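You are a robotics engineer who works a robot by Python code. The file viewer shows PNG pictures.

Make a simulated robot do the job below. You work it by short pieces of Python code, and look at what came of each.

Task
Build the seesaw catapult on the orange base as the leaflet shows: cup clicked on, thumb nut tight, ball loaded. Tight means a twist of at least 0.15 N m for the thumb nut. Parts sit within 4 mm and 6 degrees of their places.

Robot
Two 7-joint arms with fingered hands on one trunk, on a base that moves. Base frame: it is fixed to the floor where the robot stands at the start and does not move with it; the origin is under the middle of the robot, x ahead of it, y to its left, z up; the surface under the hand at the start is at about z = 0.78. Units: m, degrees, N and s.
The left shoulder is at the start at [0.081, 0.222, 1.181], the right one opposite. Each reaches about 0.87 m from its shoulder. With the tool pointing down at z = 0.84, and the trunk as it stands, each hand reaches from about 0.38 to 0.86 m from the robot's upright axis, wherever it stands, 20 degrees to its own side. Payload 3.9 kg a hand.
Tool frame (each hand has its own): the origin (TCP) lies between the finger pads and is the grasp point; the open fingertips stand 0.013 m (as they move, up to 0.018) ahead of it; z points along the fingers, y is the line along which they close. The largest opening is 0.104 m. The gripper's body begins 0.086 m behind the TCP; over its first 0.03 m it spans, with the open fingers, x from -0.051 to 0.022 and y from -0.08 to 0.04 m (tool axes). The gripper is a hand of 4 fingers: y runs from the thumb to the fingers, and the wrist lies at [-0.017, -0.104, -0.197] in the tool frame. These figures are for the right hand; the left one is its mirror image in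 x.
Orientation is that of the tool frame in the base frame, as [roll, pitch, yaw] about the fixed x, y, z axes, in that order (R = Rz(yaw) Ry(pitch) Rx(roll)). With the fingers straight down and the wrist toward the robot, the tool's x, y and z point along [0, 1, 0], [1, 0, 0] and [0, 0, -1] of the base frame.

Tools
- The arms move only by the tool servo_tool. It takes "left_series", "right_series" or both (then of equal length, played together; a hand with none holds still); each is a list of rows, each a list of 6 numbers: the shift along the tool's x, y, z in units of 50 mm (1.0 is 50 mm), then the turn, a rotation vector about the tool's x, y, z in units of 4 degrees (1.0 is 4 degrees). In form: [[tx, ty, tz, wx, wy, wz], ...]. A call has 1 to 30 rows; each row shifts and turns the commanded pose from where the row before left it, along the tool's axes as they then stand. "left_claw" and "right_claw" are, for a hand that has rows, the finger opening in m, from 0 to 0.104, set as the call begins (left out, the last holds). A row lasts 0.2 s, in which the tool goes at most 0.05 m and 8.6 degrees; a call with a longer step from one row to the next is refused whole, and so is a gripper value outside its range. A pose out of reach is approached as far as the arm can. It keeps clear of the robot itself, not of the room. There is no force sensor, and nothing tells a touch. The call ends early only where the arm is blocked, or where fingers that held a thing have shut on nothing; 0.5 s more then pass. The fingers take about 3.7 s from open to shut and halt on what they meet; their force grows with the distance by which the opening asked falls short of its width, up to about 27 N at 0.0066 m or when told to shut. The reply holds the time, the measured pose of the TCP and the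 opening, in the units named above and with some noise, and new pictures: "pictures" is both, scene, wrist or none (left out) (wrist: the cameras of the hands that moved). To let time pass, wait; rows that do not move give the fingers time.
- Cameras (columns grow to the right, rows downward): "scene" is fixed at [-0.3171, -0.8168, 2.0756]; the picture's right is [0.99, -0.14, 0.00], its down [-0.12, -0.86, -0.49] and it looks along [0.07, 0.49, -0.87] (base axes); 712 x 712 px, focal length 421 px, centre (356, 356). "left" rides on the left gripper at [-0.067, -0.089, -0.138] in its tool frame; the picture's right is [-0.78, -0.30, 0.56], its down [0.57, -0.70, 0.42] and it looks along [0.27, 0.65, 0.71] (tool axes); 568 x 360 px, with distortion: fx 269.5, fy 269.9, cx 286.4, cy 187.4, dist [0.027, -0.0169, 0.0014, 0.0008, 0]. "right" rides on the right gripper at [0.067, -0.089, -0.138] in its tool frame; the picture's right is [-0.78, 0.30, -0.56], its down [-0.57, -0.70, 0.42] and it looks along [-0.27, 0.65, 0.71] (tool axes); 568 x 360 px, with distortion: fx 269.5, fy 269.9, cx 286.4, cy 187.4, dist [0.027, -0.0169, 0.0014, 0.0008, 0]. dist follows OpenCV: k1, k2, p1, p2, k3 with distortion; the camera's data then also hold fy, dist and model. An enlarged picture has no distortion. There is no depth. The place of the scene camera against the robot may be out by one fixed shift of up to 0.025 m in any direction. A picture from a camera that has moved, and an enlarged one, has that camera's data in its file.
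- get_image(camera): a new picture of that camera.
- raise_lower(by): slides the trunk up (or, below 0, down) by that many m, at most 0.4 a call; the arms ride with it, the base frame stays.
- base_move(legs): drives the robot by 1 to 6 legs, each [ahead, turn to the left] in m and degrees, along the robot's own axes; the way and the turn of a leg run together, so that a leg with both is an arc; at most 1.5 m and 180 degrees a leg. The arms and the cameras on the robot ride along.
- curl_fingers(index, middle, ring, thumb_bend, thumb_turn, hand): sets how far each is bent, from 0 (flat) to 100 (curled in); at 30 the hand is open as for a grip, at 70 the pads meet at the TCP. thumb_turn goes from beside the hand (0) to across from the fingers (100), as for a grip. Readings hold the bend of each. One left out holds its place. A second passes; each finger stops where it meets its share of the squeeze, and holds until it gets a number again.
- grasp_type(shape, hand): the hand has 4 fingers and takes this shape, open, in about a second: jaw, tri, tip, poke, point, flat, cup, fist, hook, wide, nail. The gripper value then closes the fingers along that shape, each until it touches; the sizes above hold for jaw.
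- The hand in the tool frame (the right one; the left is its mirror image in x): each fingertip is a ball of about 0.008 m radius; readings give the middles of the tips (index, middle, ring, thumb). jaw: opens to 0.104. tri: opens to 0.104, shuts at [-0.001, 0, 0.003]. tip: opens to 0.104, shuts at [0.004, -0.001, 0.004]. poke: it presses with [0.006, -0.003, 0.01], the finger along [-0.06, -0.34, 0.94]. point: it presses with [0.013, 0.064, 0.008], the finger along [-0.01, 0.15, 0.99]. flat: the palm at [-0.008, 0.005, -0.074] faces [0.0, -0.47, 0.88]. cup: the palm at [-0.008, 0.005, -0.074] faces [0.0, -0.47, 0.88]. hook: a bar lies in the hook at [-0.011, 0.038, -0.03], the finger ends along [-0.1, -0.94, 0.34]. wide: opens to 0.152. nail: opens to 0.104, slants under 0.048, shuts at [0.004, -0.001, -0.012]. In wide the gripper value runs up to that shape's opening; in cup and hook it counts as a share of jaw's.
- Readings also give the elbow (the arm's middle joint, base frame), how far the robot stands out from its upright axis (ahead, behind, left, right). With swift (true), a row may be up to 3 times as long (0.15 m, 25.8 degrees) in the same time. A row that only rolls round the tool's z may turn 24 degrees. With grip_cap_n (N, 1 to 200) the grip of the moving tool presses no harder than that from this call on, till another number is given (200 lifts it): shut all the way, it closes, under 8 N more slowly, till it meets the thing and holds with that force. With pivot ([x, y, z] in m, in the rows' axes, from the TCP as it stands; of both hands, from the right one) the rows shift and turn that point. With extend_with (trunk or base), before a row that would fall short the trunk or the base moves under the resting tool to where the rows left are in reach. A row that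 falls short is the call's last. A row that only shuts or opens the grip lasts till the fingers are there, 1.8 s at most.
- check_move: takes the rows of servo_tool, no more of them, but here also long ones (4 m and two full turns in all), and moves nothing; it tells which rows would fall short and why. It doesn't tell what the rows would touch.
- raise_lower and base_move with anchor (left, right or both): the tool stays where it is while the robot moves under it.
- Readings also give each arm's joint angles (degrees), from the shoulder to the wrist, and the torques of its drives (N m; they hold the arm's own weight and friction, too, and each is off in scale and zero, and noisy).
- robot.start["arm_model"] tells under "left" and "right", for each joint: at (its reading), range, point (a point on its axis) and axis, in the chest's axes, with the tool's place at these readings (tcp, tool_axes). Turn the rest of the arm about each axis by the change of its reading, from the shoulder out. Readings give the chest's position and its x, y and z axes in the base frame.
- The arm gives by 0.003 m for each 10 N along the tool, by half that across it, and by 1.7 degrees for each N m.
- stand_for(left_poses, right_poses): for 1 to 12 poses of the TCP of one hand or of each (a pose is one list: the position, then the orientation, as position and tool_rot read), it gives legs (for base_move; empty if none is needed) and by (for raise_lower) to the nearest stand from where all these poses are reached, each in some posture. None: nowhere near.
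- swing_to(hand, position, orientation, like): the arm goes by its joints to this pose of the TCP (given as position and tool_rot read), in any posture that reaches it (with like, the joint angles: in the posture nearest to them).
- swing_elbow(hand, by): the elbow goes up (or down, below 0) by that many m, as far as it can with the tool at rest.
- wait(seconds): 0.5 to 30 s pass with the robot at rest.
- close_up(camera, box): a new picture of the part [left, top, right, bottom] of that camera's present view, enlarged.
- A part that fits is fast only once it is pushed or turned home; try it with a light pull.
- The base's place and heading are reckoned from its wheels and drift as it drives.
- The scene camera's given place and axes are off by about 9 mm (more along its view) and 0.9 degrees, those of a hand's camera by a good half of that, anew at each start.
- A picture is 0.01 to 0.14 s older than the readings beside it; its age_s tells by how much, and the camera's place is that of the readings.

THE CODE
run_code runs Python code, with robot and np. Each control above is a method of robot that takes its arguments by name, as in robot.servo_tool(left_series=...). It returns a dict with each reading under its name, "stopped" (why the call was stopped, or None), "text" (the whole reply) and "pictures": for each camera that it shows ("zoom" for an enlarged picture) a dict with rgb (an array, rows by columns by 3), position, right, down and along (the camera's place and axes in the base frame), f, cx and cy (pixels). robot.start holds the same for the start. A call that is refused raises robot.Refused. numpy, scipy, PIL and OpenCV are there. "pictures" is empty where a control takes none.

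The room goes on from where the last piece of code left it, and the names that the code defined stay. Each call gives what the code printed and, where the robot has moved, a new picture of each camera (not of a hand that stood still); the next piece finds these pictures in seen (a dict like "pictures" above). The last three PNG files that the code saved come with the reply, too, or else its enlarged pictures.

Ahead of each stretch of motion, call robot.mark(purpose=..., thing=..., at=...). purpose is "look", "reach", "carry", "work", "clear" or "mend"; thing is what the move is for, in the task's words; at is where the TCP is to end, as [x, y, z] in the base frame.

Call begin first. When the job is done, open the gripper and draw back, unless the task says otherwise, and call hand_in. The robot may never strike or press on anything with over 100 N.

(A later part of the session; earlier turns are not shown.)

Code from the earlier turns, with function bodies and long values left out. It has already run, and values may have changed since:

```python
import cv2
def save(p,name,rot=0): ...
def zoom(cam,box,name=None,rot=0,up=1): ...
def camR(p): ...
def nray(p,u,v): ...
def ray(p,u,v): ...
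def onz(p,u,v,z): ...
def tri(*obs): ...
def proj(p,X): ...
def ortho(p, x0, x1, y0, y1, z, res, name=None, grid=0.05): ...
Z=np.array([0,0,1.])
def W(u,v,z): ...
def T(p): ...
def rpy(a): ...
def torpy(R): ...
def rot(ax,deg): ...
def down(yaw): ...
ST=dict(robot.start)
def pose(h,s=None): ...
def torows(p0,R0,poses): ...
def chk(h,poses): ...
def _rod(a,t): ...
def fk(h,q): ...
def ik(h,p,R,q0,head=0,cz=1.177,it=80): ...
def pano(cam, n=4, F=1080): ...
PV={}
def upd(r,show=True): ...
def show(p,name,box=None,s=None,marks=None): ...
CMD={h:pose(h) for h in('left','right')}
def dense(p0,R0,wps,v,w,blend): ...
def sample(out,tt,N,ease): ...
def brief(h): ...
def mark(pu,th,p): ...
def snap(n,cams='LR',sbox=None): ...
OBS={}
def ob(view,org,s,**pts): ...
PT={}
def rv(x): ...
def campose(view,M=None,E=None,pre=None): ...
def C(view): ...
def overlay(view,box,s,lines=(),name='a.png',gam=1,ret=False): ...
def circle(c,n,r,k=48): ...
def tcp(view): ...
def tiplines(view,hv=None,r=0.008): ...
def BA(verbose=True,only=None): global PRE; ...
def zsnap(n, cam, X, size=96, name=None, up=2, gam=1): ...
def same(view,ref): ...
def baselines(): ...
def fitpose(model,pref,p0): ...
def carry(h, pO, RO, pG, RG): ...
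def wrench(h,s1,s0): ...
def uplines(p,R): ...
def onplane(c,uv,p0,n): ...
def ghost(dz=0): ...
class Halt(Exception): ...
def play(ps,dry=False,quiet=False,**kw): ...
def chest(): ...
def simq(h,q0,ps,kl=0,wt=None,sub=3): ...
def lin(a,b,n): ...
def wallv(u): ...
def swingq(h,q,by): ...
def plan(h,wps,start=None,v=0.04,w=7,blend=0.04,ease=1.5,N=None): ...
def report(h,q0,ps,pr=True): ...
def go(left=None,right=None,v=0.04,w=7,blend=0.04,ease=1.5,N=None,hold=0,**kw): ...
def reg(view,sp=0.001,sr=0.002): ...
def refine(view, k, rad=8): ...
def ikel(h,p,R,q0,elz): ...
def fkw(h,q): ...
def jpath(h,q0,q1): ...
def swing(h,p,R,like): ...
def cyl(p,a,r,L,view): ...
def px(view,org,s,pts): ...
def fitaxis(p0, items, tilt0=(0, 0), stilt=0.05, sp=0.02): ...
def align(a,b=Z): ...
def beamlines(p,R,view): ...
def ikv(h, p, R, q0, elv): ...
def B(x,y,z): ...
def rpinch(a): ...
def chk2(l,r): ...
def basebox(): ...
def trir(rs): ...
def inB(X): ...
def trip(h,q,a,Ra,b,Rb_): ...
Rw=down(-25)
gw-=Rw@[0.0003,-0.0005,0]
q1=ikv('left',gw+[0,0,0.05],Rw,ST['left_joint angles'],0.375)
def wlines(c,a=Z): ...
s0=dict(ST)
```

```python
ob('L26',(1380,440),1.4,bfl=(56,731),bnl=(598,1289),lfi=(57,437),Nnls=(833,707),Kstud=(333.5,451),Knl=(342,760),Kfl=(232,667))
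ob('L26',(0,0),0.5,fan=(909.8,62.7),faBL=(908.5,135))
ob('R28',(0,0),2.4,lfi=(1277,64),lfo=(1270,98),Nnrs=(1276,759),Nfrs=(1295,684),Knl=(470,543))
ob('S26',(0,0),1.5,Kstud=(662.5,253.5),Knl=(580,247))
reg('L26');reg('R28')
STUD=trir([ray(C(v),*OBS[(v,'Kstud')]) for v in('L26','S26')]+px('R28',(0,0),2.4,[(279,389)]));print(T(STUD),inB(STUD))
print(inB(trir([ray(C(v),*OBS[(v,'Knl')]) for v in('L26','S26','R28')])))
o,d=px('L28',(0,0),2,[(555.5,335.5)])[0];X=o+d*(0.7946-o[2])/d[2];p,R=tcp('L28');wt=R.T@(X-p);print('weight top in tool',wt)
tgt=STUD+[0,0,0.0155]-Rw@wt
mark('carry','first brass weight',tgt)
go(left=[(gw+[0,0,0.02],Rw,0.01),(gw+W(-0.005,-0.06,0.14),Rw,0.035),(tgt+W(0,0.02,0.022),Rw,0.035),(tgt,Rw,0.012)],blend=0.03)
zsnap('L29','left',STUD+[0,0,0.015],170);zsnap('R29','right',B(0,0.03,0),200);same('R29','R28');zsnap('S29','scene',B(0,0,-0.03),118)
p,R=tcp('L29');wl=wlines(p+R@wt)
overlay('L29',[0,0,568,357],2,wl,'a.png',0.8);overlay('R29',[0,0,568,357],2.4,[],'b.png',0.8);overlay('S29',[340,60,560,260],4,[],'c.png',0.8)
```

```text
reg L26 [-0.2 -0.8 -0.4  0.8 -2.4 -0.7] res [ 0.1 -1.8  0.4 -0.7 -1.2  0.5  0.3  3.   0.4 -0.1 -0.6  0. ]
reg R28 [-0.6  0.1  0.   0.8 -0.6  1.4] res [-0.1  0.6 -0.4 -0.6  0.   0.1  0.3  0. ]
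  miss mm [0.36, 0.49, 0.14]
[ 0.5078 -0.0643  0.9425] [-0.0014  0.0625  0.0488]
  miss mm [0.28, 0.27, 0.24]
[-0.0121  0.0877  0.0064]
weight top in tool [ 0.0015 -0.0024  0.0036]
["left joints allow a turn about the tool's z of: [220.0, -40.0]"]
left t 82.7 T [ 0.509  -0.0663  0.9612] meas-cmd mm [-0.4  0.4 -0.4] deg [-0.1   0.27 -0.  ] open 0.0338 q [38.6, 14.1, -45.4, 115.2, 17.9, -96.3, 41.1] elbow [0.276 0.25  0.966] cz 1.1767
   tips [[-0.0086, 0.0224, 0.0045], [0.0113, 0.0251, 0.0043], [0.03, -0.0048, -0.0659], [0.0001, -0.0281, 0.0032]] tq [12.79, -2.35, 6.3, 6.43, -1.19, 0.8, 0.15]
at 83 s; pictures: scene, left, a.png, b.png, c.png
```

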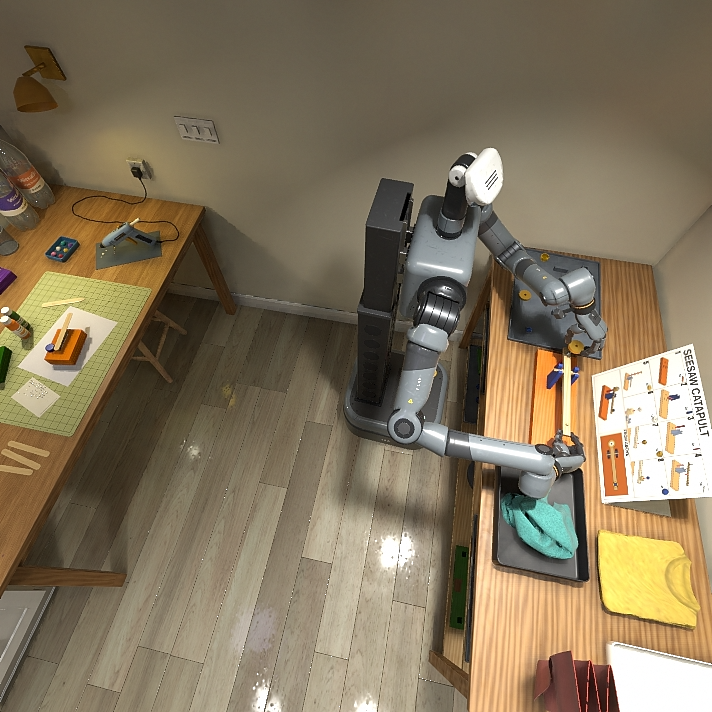

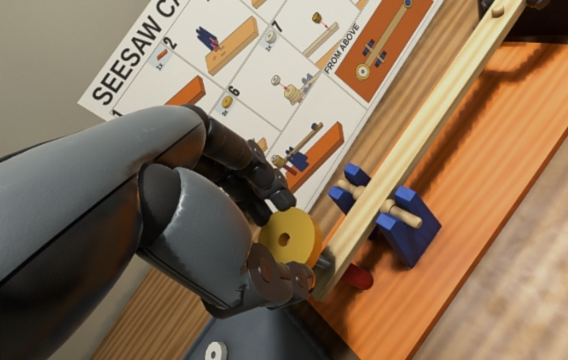

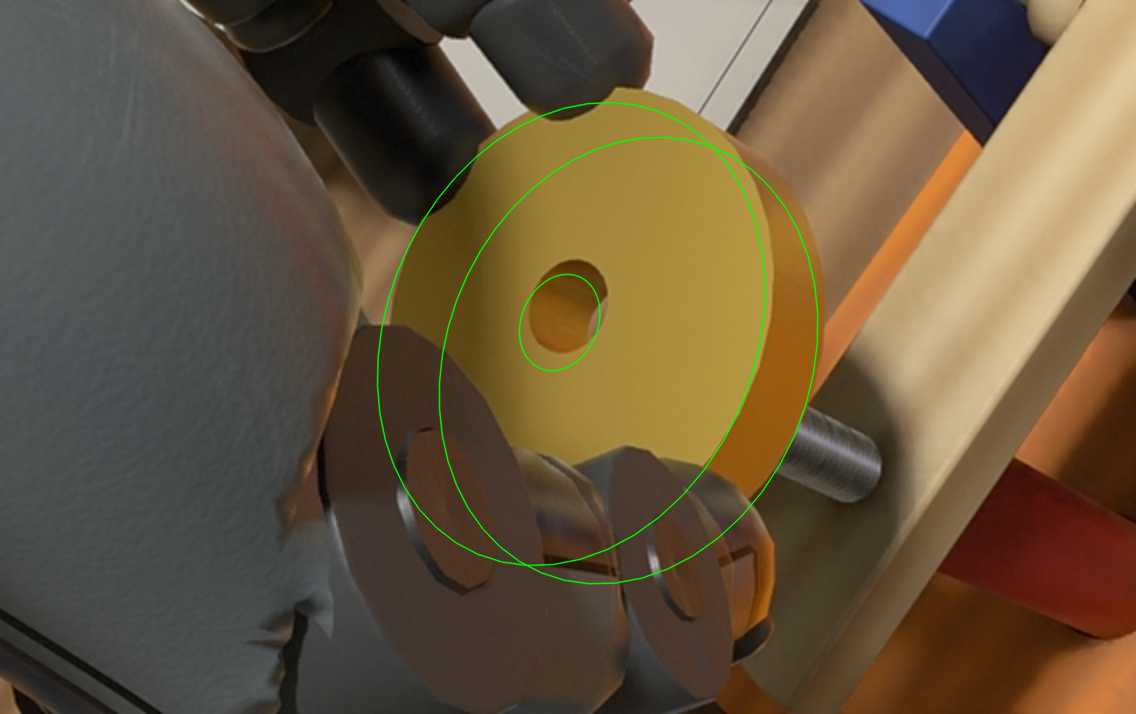

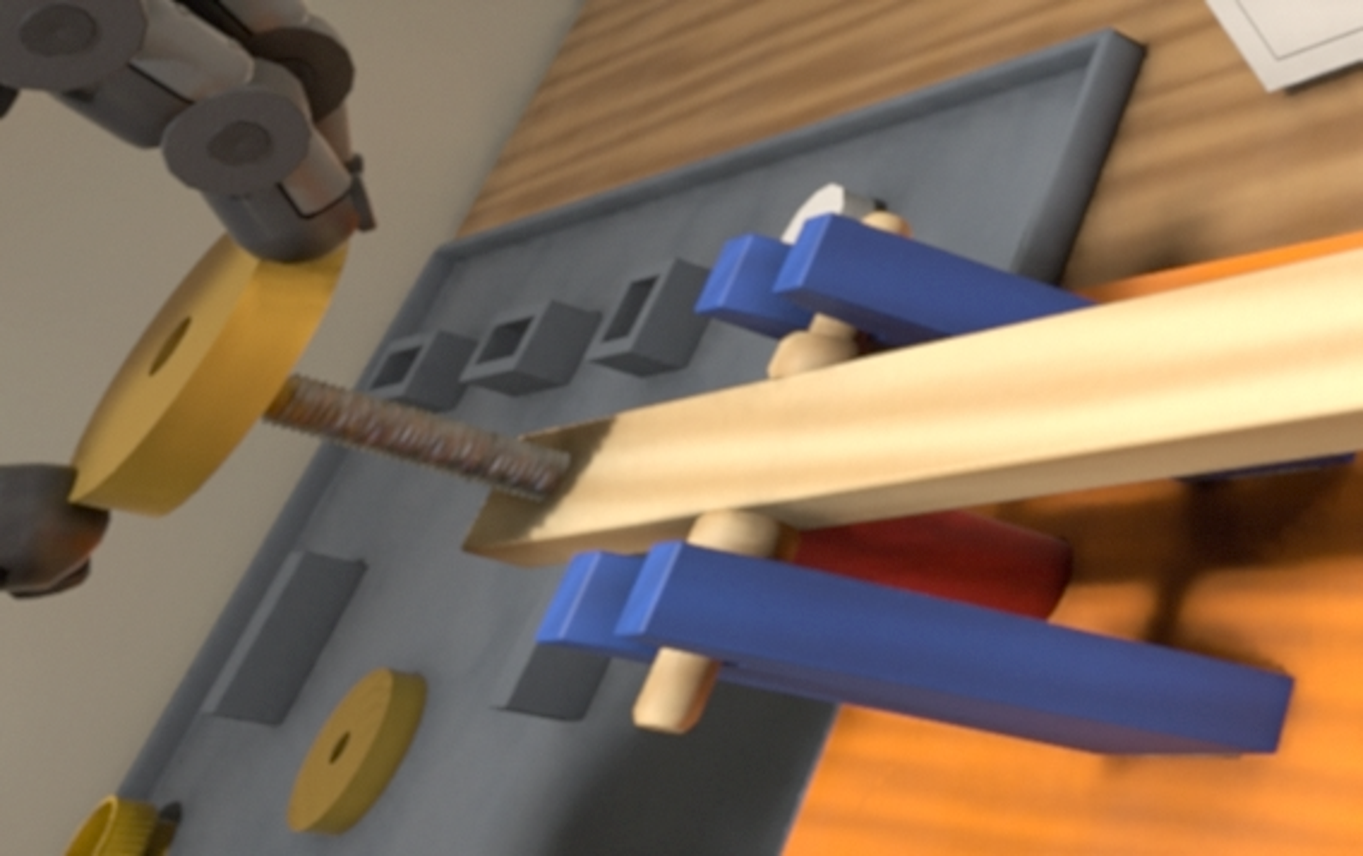

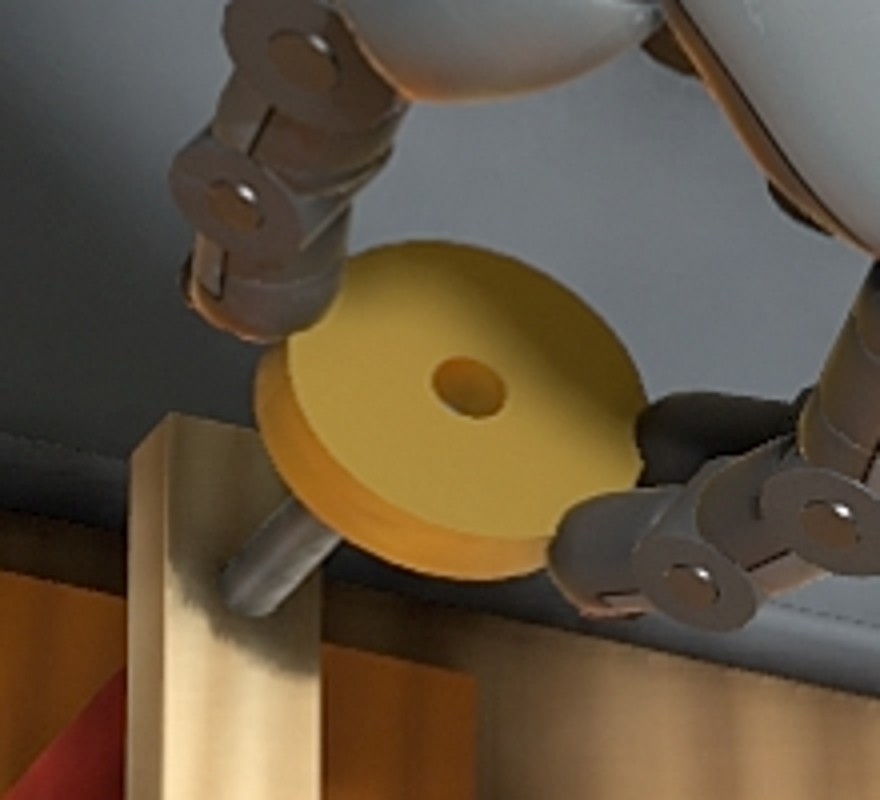

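```python
ob('R29',(0,0),2.4,lfi=(1277,58),lfo=(1270,92),Nnrs=(1275,753),Nfrs=(1294,678));reg('R29')
def hand_reg(view,ref,names,rad=40):
    pass
sb,sa=fitaxis(STUD-[0,0,0.043],[('side',px('R29',(0,0),2.4,[(330,381),(450,417),(300,434),(420,466),(510,491)]),0,0.004),('side',px('S29',(340,60),4,[(222,570),(285,500),(275,611),(335,548)]),0,0.004),('rim',px('S29',(340,60),4,[(222,596),(250,616)]),0,0.004),('rim',px('R29',(0,0),2.4,[(570,462),(556,490)]),0,0.004)],stilt=0.008)
pw,aw=fitaxis(STUD+[0,0,0.005],[('pt',px('R29',(0,0),2.4,[(170,347)])+px('S29',(340,60),4,[(469,387)]),0.01,0),
('rim',px('R29',(0,0),2.4,[(75,455),(130,355),(190,275),(200,375),(140,455)])+px('S29',(340,60),4,[(288,350),(420,240),(560,285),(640,390),(500,539),(370,478)]),0.01,0.022),
('rim',px('R29',(0,0),2.4,[(165,515),(230,452),(300,358),(345,260)])+px('S29',(340,60),4,[(254,400),(400,567),(480,581),(310,512)]),0,0.022)],stilt=0.2)
print('offset',T(pw-(sb+sa*0.043))*1000)
overlay('L29',[0,0,568,357],2,wlines(pw+aw*0.01,aw)+cyl(sb,sa,0.004,0.043,'L29'),'a.png',0.8)
overlay('R29',[0,40,300,280],3.4,wlines(pw+aw*0.01,aw)+cyl(sb,sa,0.004,0.043,'R29'),'b.png',0.8)
```

```text
reg R29 [-0.5 -0.1 -0.1  1.3 -1.5  1.8] res [-0.1  0.5 -0.4 -0.6  0.   0.   0.3 -0. ]
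p [ 0.5066 -0.0619  0.8979] axis deg [-0.24 -0.05] res mm [ 0.02 -0.31  0.01  0.1   0.32  0.07 -0.06  0.14  0.46 -0.3  -0.14 -0.04 -0.2 ] sd [0.24 0.22 0.22 6.16 6.89]
p [ 0.5084 -0.0657  0.9469] axis deg [-0.3   0.93] res mm [ 0.14 -0.09  0.02  0.16 -0.14  0.04 -0.17  0.04 -0.02  0.79  1.03 -0.01  0.08 -0.06 -0.39  0.05 -1.16 -0.32 -0.33  0.01 -0.32 -0.04  0.17  0.17
  0.16] sd [0.14 0.14 0.1  6.71 5.48]
offset [ 2.0479 -3.7339  6.0099]
at 83 s; pictures: a.png, b.png
```

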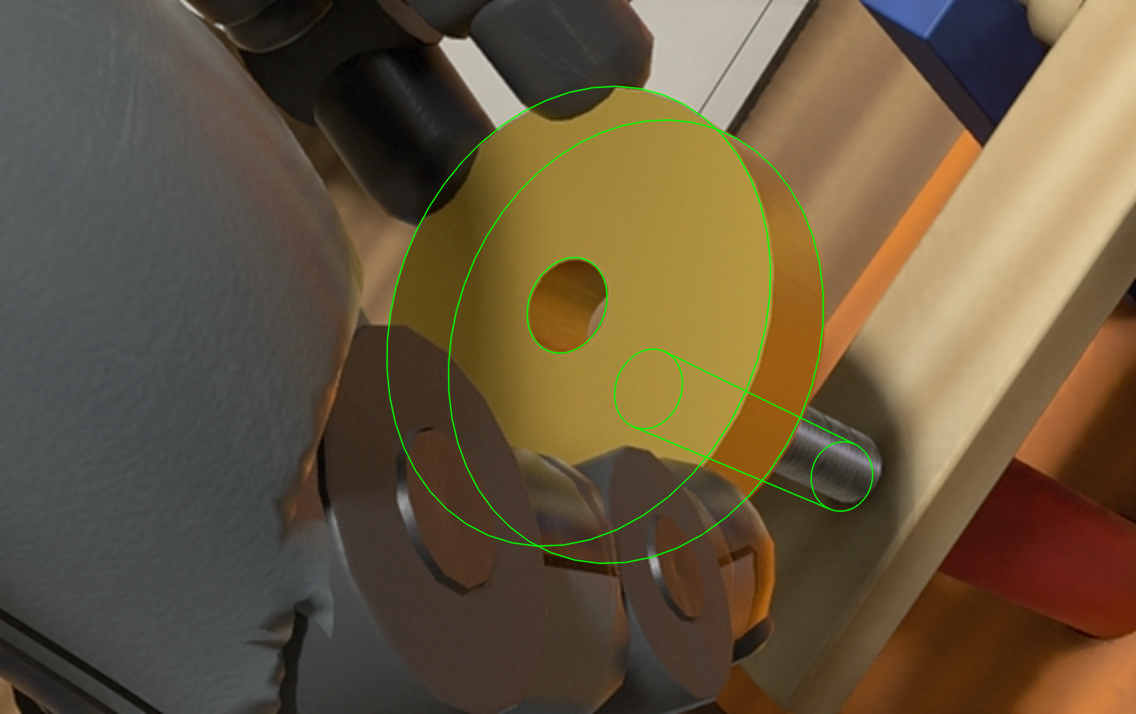

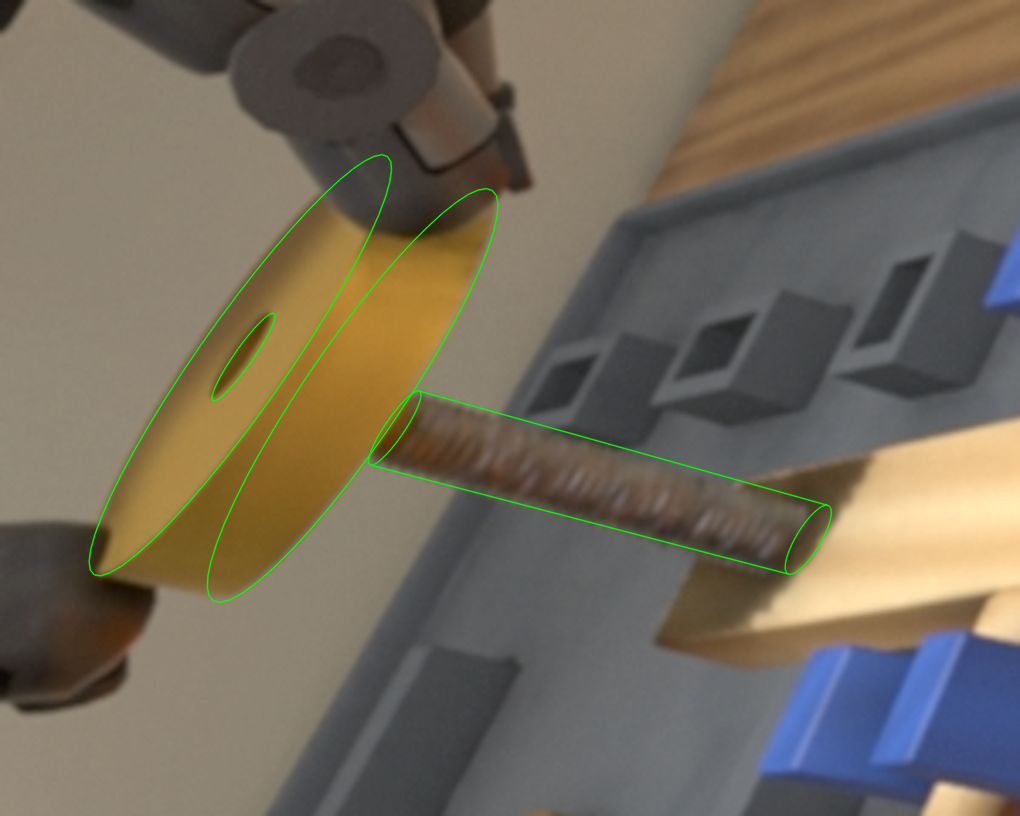

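```python
sb,sa=fitaxis(STUD-[0,0,0.043],[('side',px('R29',(0,0),2.4,[(330,381),(450,417),(300,434),(420,466),(510,491)]),0,0.004),('side',px('S29',(340,60),4,[(222,570),(285,500),(275,611),(335,548)]),0,0.004),('rim',px('R29',(0,0),2.4,[(570,462),(556,490)]),0,0.0036),
('side',px('L29',(0,0),2,[(812,407),(865,434),(780,474),(835,499)]),0,0.004),('rim',px('L29',(0,0),2,[(882,465),(865,499)]),0,0.0038)],stilt=0.008)
top=sb+sa*0.043;print('offset',T(pw-top)*1000)
p1,R1=carry('left',pw,np.eye(3),top,align(aw,sa))
s0=dict(ST)
go(left=[(p1+sa*0.002,R1,0.004),(p1-sa*0.004,R1,0.002)],blend=0.001);print(wrench('left',ST,s0))
zsnap('L30','left',STUD+[0,0,0.005],170);zsnap('R30','right',B(0,0.03,0),200);same('R30','R29')
overlay('L30',[100,0,500,357],2,[],'a.png',0.8);overlay('R30',[0,40,300,280],3.4,wlines(top+sa*0.006,sa),'b.png',0.8)
```

```text
p [ 0.5057 -0.0635  0.8984] axis deg [ 0.46 -0.13] res mm [ 0.06 -0.05 -0.07 -0.19 -0.14  0.22  0.3  -0.02  0.11  0.32 -0.12  0.13  0.13 -0.    0.07  0.06  0.24] sd [0.14 0.1  0.19 5.99 6.52]
offset [ 2.349  -2.0517  5.477 ]
["left joints allow a turn about the tool's z of: [220.0, -40.0]"]
left t 84.3 T [ 0.5084 -0.0646  0.9514] meas-cmd mm [ 1.1  0.3 -0.6] deg [-0.01 -0.15 -0.09] open 0.0338 q [38.2, 14.3, -46.4, 114.8, 17.5, -96.4, 41.0] elbow [0.279 0.249 0.968] cz 1.1767
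   tips [[-0.0086, 0.0224, 0.0045], [0.0113, 0.0251, 0.0043], [0.03, -0.0048, -0.0659], [0.0001, -0.0281, 0.0032]] tq [12.48, -1.47, 6.38, 6.18, -1.06, 0.71, 0.09]
(array([ 0.1,  0.3, -1. ]), array([-0.31,  0.88,  0.08, -0.25,  0.13, -0.09, -0.06]))
at 84 s; pictures: scene, left, a.png, b.png
```

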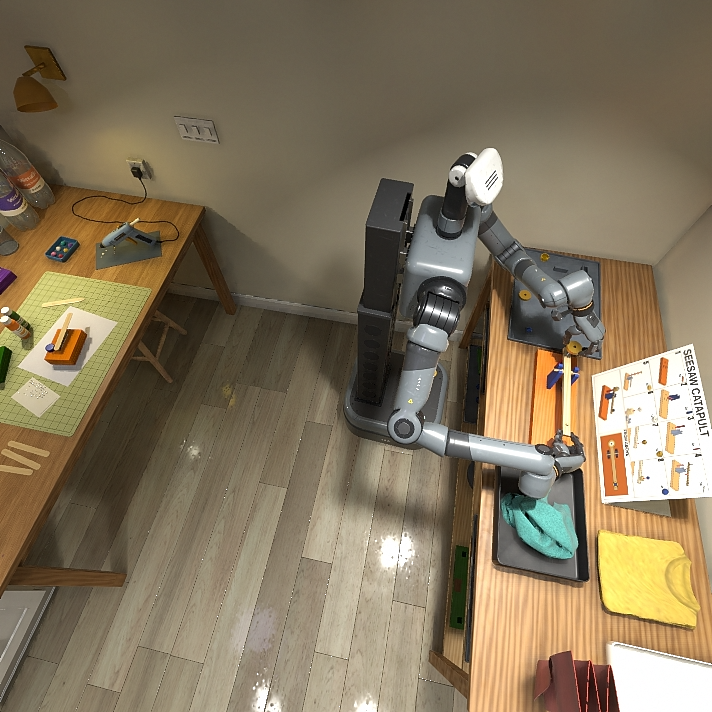

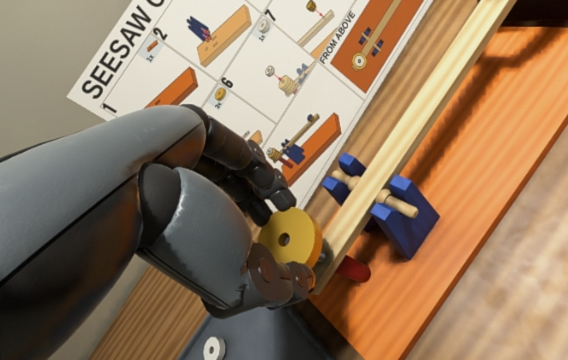

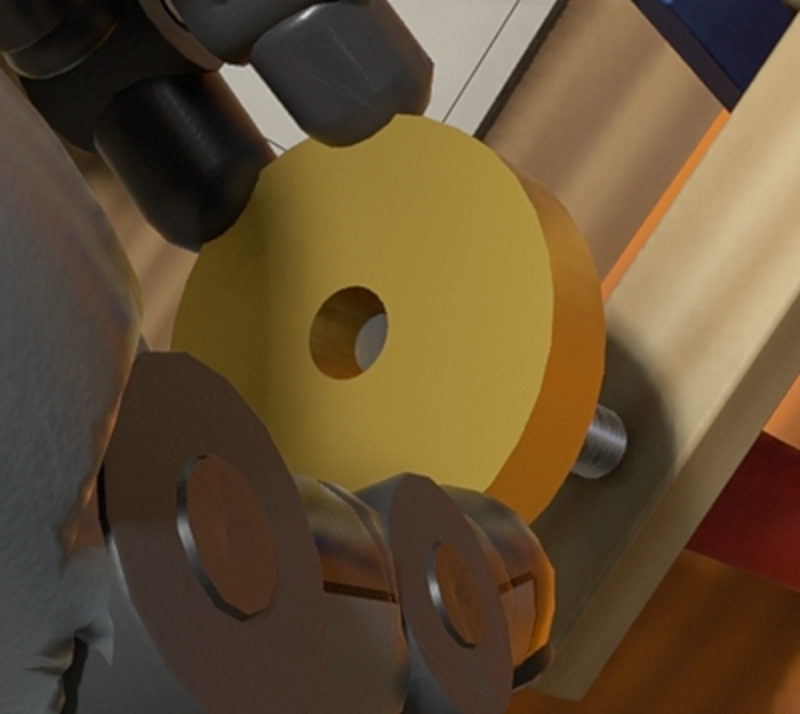

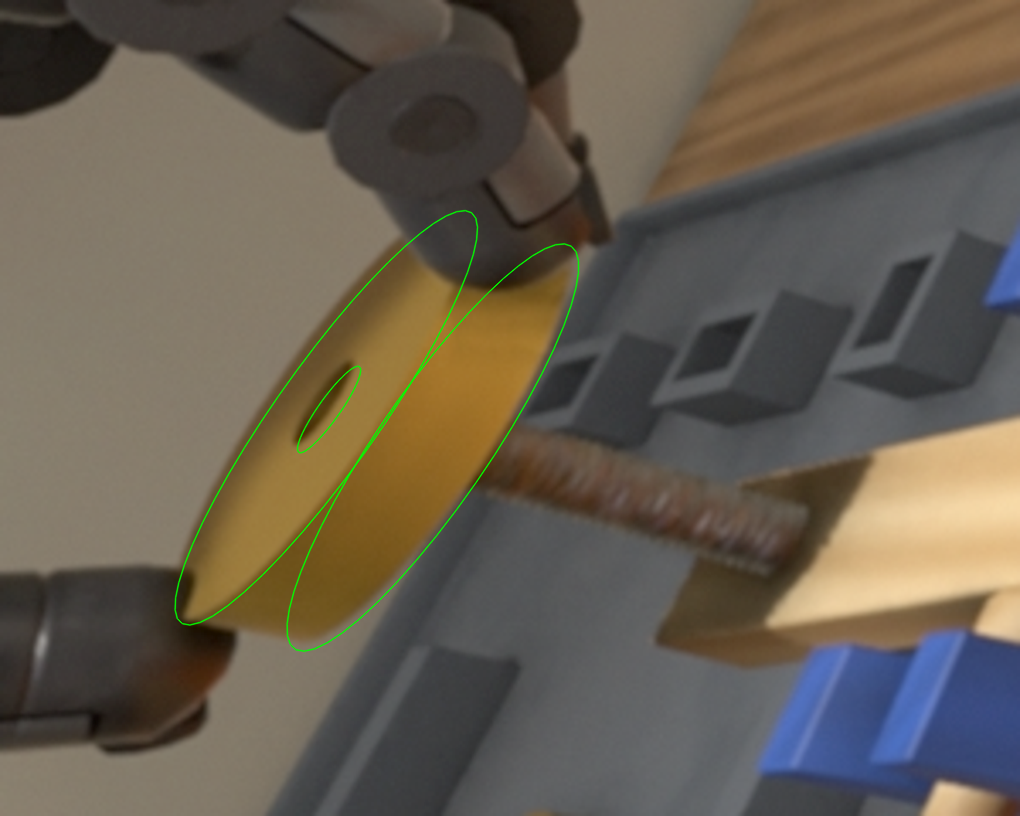

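```python
p2=p1-sa*0.0425
go(left=[(p2,R1,0.009)]);print(wrench('left',ST,s0))
mark('clear','first brass weight',p2+[0,0,0.06])
go(left=[(p2,R1)],N=3,left_claw=0.058,quiet=True)
Rw=down(-15);gw=PT['w1'].copy();gw[2]=0.7975;gw-=Rw@[0.001,-0.0012,0]
wps=[(p2+[0,0,0.062],R1,0.025),(W(0.505,0.03,0.97),down(-22),0.04),(gw+[0,0,0.06],Rw,0.04),(gw+[0,0,0.008],Rw,0.02),(gw,Rw,0.006)]
go(left=wps,blend=0.02,dry=True)
zsnap('R31','right',B(0,0.03,0),200);same('R31','R29');overlay('R31',[0,0,568,357],2,[],'b.png',0.8)
```

```text
["left joints allow a turn about the tool's z of: [220.0, -50.0]"]
left t 85.7 T [ 0.5087 -0.066   0.9133] meas-cmd mm [ 1.8 -1.2 -0.2] deg [-0.05 -0.24 -0.09] open 0.034 q [34.7, 15.5, -49.2, 112.9, 14.7, -91.0, 41.2] elbow [0.263 0.261 0.954] cz 1.1768
   tips [[-0.0086, 0.0224, 0.0045], [0.011, 0.024, 0.0048], [0.03, -0.0048, -0.0659], [0.0007, -0.0287, 0.0031]] tq [11.93, -2.02, 6.47, 6.42, -1.09, 0.49, 0.13]
(array([-1.1,  1.1, -0.2]), array([-0.86,  0.33,  0.17, -0.01,  0.1 , -0.31, -0.02]))
left wall gap 0.073 elbow zmin 0.942 end [0.048 0.398 0.946] q [-10.  38.  -8. 122.  31. -65.   8.] margins [ 56.  37.  98.  10. 129.  15. 131.]
18 rows ['every row is in reach']
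at 88 s; pictures: scene, left, b.png
```

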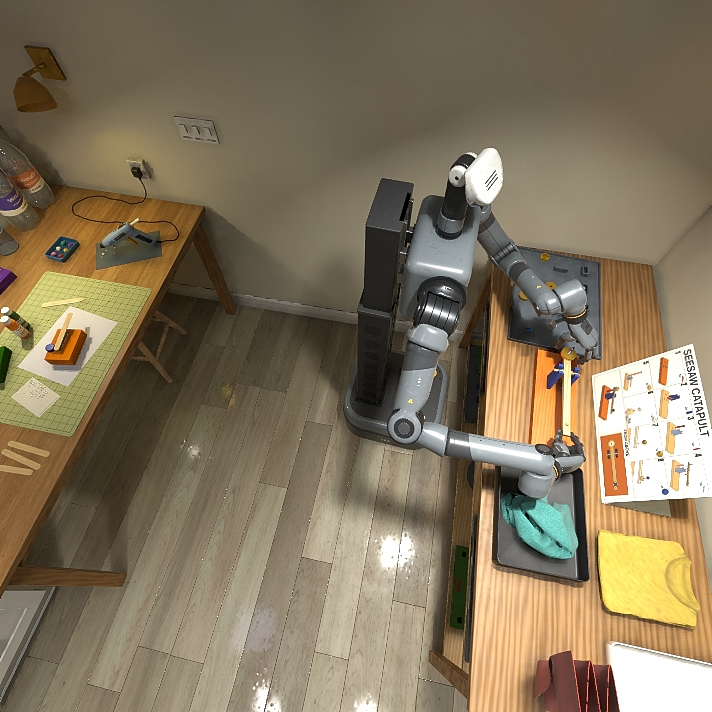

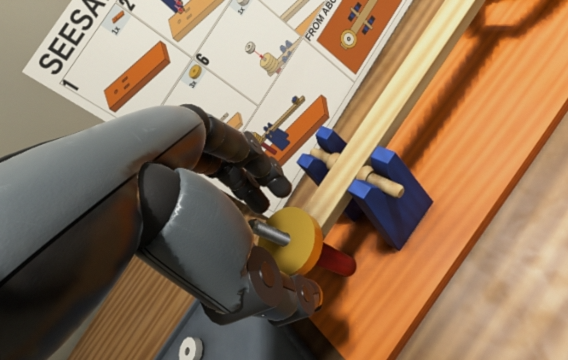

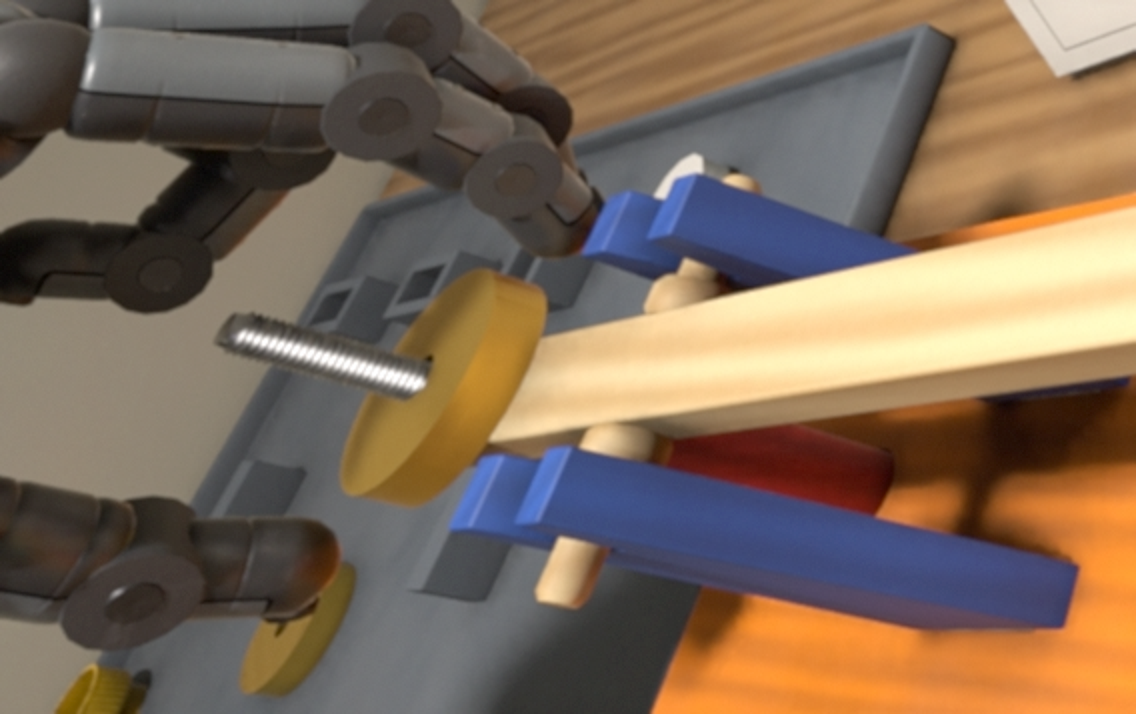

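```python
GAP=0.066
def go(left=None,right=None,v=0.04,w=7,blend=0.04,ease=1.5,N=None,hold=0,**kw):
    D={h:dense(*CMD[h],x,v,w,blend) for h,x in(('left',left),('right',right)) if x is not None}
    if N is None: N=int(np.ceil(max(d[1][-1] for d in D.values())+ease*0.9))
    ps={h:sample(*D[h],N,ease) for h in D}
    for h in ps:
        gap,_=report(h,ST[h+'_joint angles'],ps[h],kw.get('dry',False))
        if gap<GAP and not kw.get('dry'): raise Halt('elbow would come near the wall %.3f'%gap)
        ps[h]+= [ps[h][-1]]*hold
    return play(ps,**kw)
mark('reach','second brass weight',gw)
go(left=wps,blend=0.02)
zsnap('L32','left',PT['w1'],170);overlay('L32',[0,0,568,357],2,wlines(PT['w1'])+tiplines('L32'),'a.png',0.8)
```

```text
["left joints allow a turn about the tool's z of: [210.0, -120.0]"]
left t 91.5 T [0.4875 0.2967 0.7971] meas-cmd mm [ 0.3 -0.7 -0.4] deg [-0.17  0.15 -0.1 ] open 0.0582 q [-10.1, 38.9, -8.4, 121.9, 31.8, -64.1, 8.8] elbow [0.049 0.397 0.948] cz 1.1768
   tips [[-0.0099, 0.036, 0.0041], [0.0112, 0.0374, 0.0043], [0.03, -0.0074, -0.0541], [-0.0002, -0.0374, 0.0028]] tq [5.9, 6.11, 5.64, 6.98, -0.84, 0.74, 0.15]
at 91 s; pictures: scene, left, a.png
```

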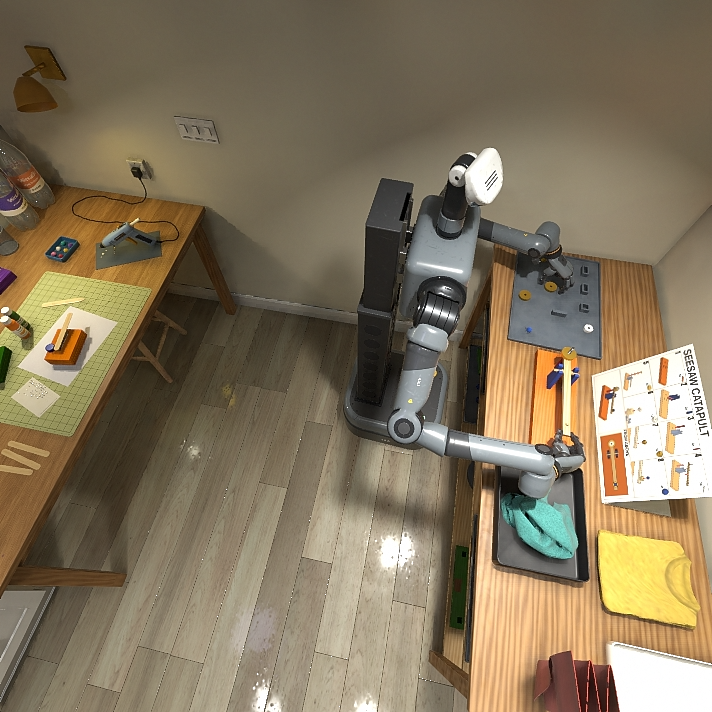

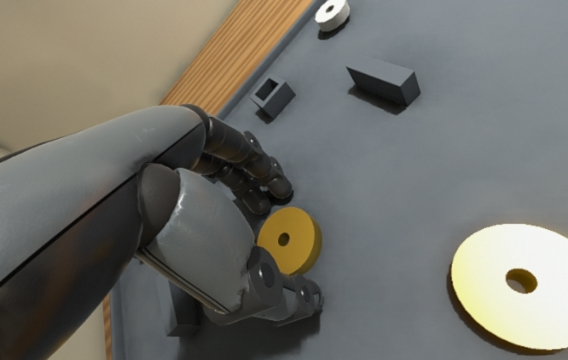

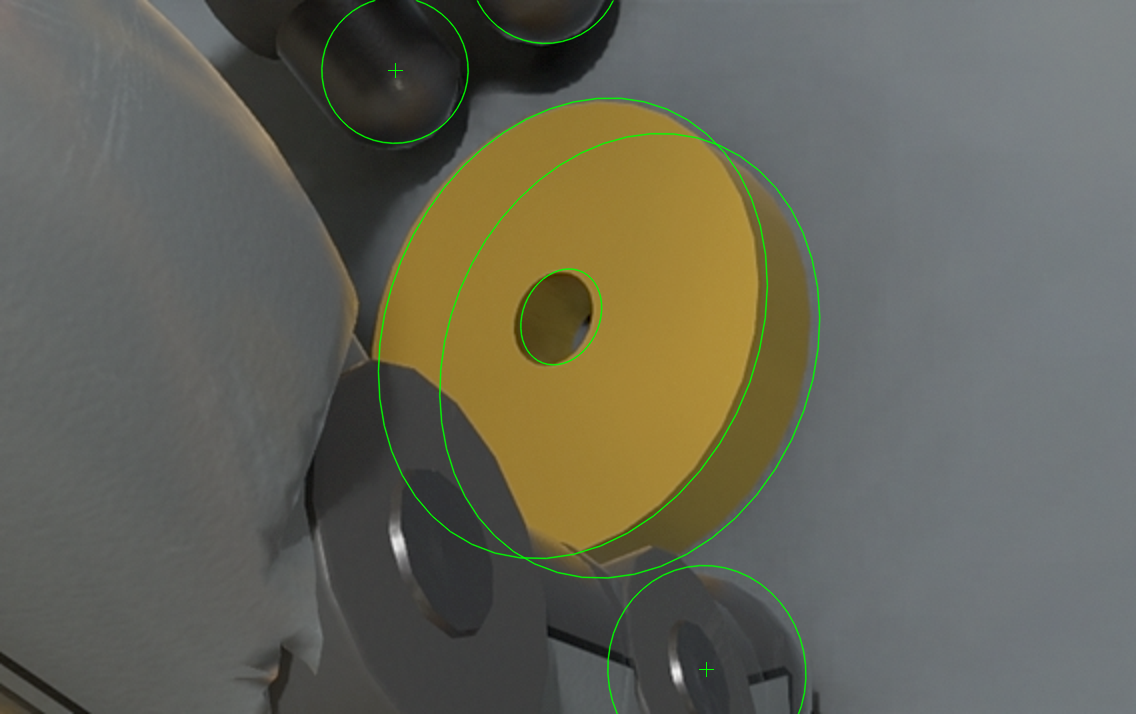

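```python
snap('32p','L')
go(left=[(gw,Rw)],N=1,left_claw=0.0,grip_cap_n=12)
if not 0.03<ST['left_opening']<0.045: raise Halt('grip?')
wt=np.array([0.0012,-0.0006,0.0036]);Rp=down(-35)
tgt=top+[0,0,0.0155]-Rp@wt
mark('carry','second brass weight',tgt)
go(left=[(gw+[0,0,0.03],Rw,0.012),(gw+W(0.01,-0.15,0.15),down(-25),0.04),(tgt+W(0,0.02,0.022),Rp,0.04),(tgt,Rp,0.012)],blend=0.03)
def look3(n):
    zsnap('L'+n,'left',STUD+[0,0,0.01],170);zsnap('R'+n,'right',B(0,0.03,0),200);same('R'+n,'R29');zsnap('S'+n,'scene',B(0,0,-0.03),118)
    autoreg('R'+n,'R29',['lfi','lfo','Nnrs','Nfrs'])
def autoreg(view,ref,names,rad=9):
    a=PV[ref];b=PV[view]
    for k in names:
        u,v=OBS[(ref,k)];tp=cv2.getRectSubPix(a['rgb'].astype('uint8'),(2*rad+1,2*rad+1),(u-0.5,v-0.5))
        u2=(u-a['cx'])/a['f']*b['f']+b['cx'];v2=(v-a['cy'])/a['f']*b['f']+b['cy']
        sr=cv2.getRectSubPix(b['rgb'].astype('uint8'),(2*rad+21,2*rad+21),(u2-0.5,v2-0.5))
        up=lambda x:cv2.resize(x,None,fx=5,fy=5,interpolation=cv2.INTER_CUBIC)
        m=cv2.matchTemplate(up(sr),up(tp),cv2.TM_CCOEFF_NORMED);_,sc,_,l=cv2.minMaxLoc(m)
        if sc>0.85: OBS[(view,k)]=(u2+l[0]/5-10,v2+l[1]/5-10)
    reg(view)
look3('33')
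overlay('L33',[0,0,568,357],2,[],'a.png',0.8);overlay('R33',[0,0,330,280],3,[],'b.png',0.8);overlay('S33',[340,60,560,260],4,[],'c.png',0.8)
```

```text
["left joints allow a turn about the tool's z of: [210.0, -120.0]"]
left t 93.2 T [0.4875 0.2968 0.7967] meas-cmd mm [ 0.2 -0.6 -0.8] deg [-0.19  0.05 -0.  ] open 0.0348 q [-10.1, 38.9, -8.4, 121.9, 31.8, -64.1, 8.8] elbow [0.049 0.397 0.948] cz 1.1768
   tips [[-0.0092, 0.0246, 0.0038], [0.011, 0.0241, 0.0037], [0.0293, -0.0067, -0.0589], [-0.0001, -0.0289, 0.0029]] tq [6.17, 5.8, 6.21, 7.34, -0.85, 0.77, 0.12]
["left joints allow a turn about the tool's z of: [210.0, -40.0]"]
left t 97.0 T [ 0.5072 -0.0653  0.9599] meas-cmd mm [ 1.3 -0.4 -0.6] deg [-0.14 -0.02  0.  ] open 0.0348 q [39.2, 18.5, -44.8, 117.1, 26.0, -91.5, 34.1] elbow [0.282 0.269 0.979] cz 1.1768
   tips [[-0.0092, 0.0246, 0.0038], [0.011, 0.0241, 0.0037], [0.0301, -0.0044, -0.0638], [-0.0001, -0.0289, 0.0029]] tq [12.51, -1.12, 6.85, 6.73, -1.16, 0.88, 0.18]
reg R33 [-0.3 -0.2 -0.1  1.7 -2.1  2. ] res [-0.   0.5 -0.3 -0.7 -0.  -0.1  0.3  0.2]
at 97 s; pictures: scene, left, a.png, b.png, c.png
```

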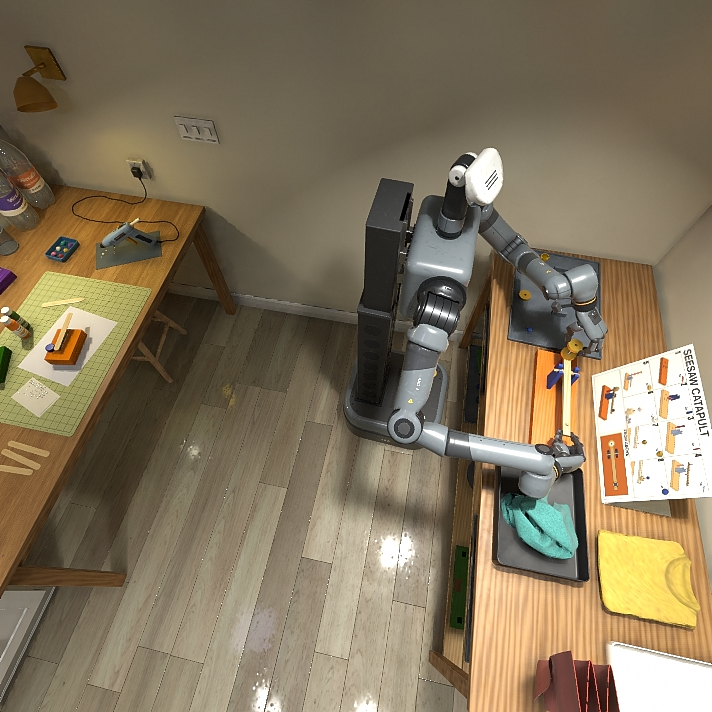

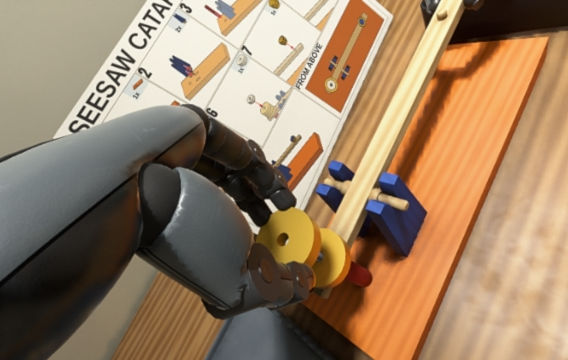

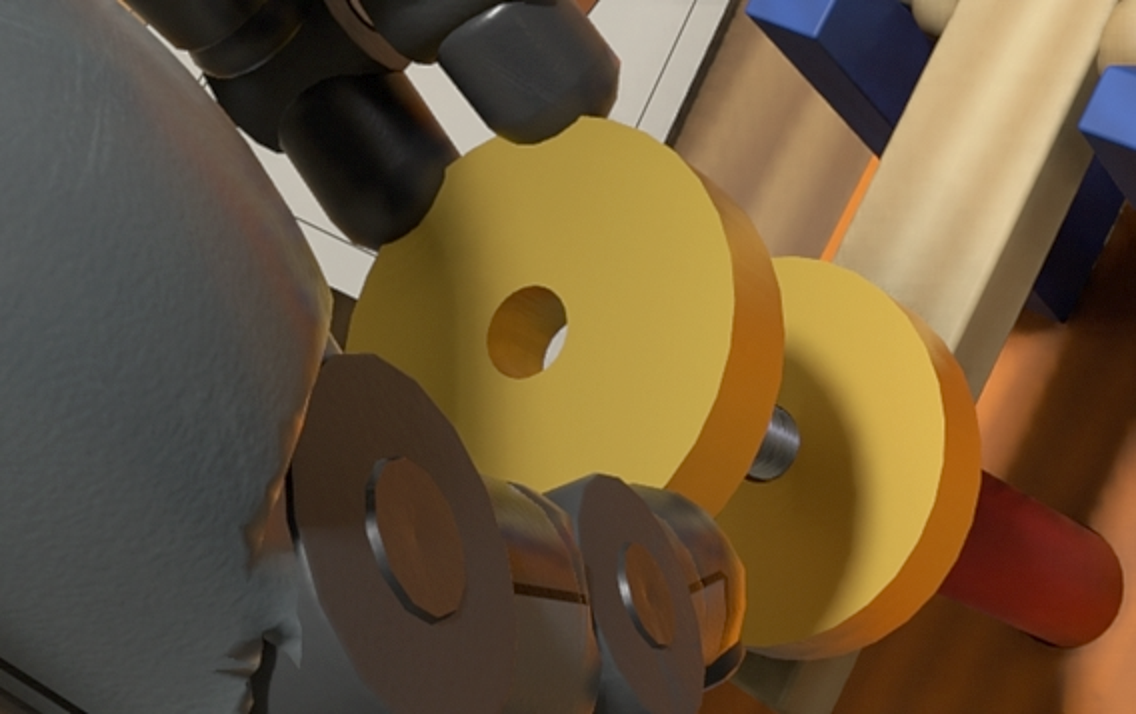

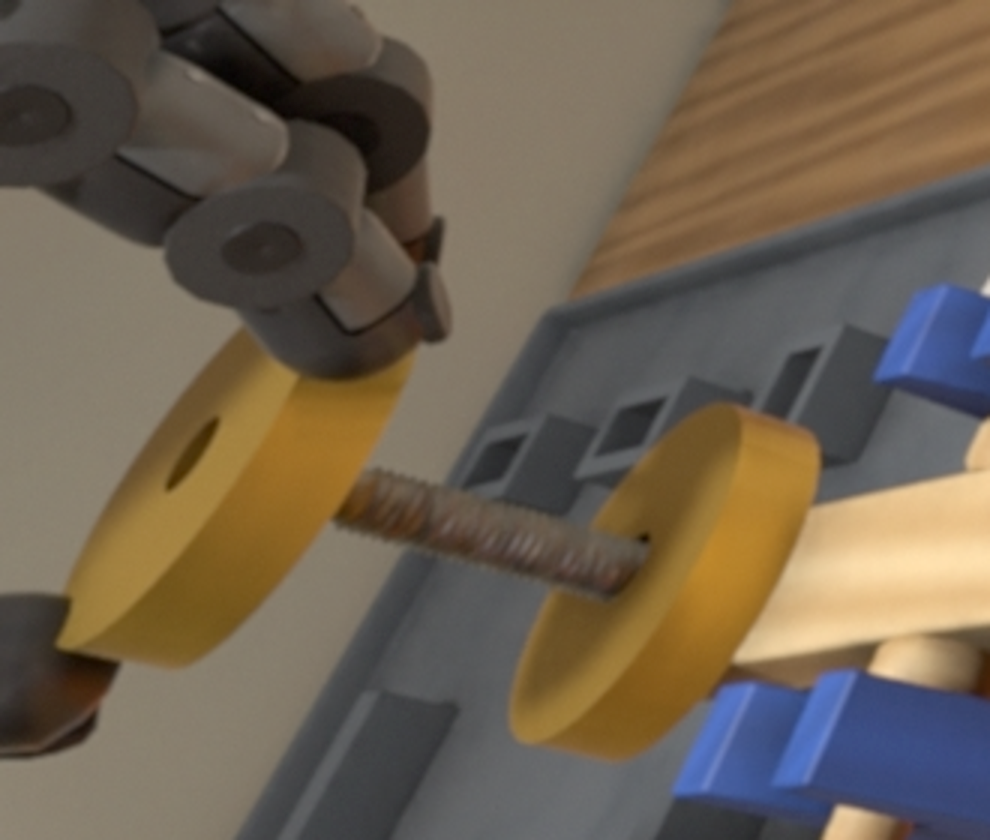

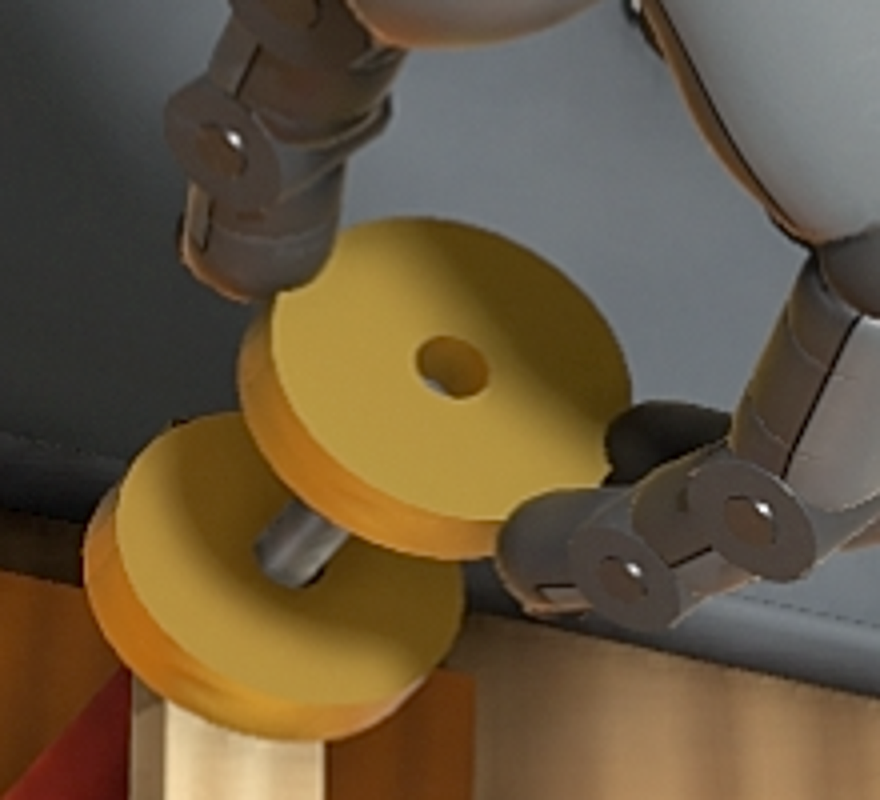

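```python
def hang(n,holeR,holeS,holeL,sideR,sideS,rimL,hL,th=0.01):
    h=trir(px('R'+n,(0,0),3,[holeR])+px('S'+n,(340,60),4,[holeS])+px('L'+n,(0,0),2,[holeL]))
    sb,sa=fitaxis(STUD-[0,0,0.0438],[('side',px('R'+n,(0,0),3,sideR),0,0.004),('side',px('S'+n,(340,60),4,sideS),0,0.004),('side',px('L'+n,(0,0),2,rimL),0,0.004)],stilt=0.005,sp=0.004)
    top=sb+sa*0.043;p=h-[0,0,th];print('offset',T(p-top)*1000);return p,top,sa
pw,top,sa=hang('33',(192,455),(452.5,367.5),(527,332),[(385,469),(520,506),(350,528),(490,566),(580,591)],[(258,540),(292,503),(345,545),(322,570)],[(783,407),(750,479)],0.01)
overlay('L33',[0,0,568,357],2,wlines(pw+Z*0.01)+cyl(top,-sa,0.004,0.033,'L33'),'a.png',0.8)
overlay('R33',[0,40,300,280],3,wlines(pw+Z*0.01)+cyl(top,-sa,0.004,0.033,'R33'),'b.png',0.8)
```

```text
miss mm [0.36, 0.69, 0.75]
p [ 0.5072 -0.0624  0.8987] axis deg [-0.23  0.02] res mm [-0.65 -0.56 -0.2  -0.08  0.07  0.   -0.13  0.31  0.26  0.14  0.71] sd [0.19 0.16 4.   4.92 4.92]
offset [-0.2991  0.4005  5.3158]
at 97 s; pictures: a.png, b.png
```

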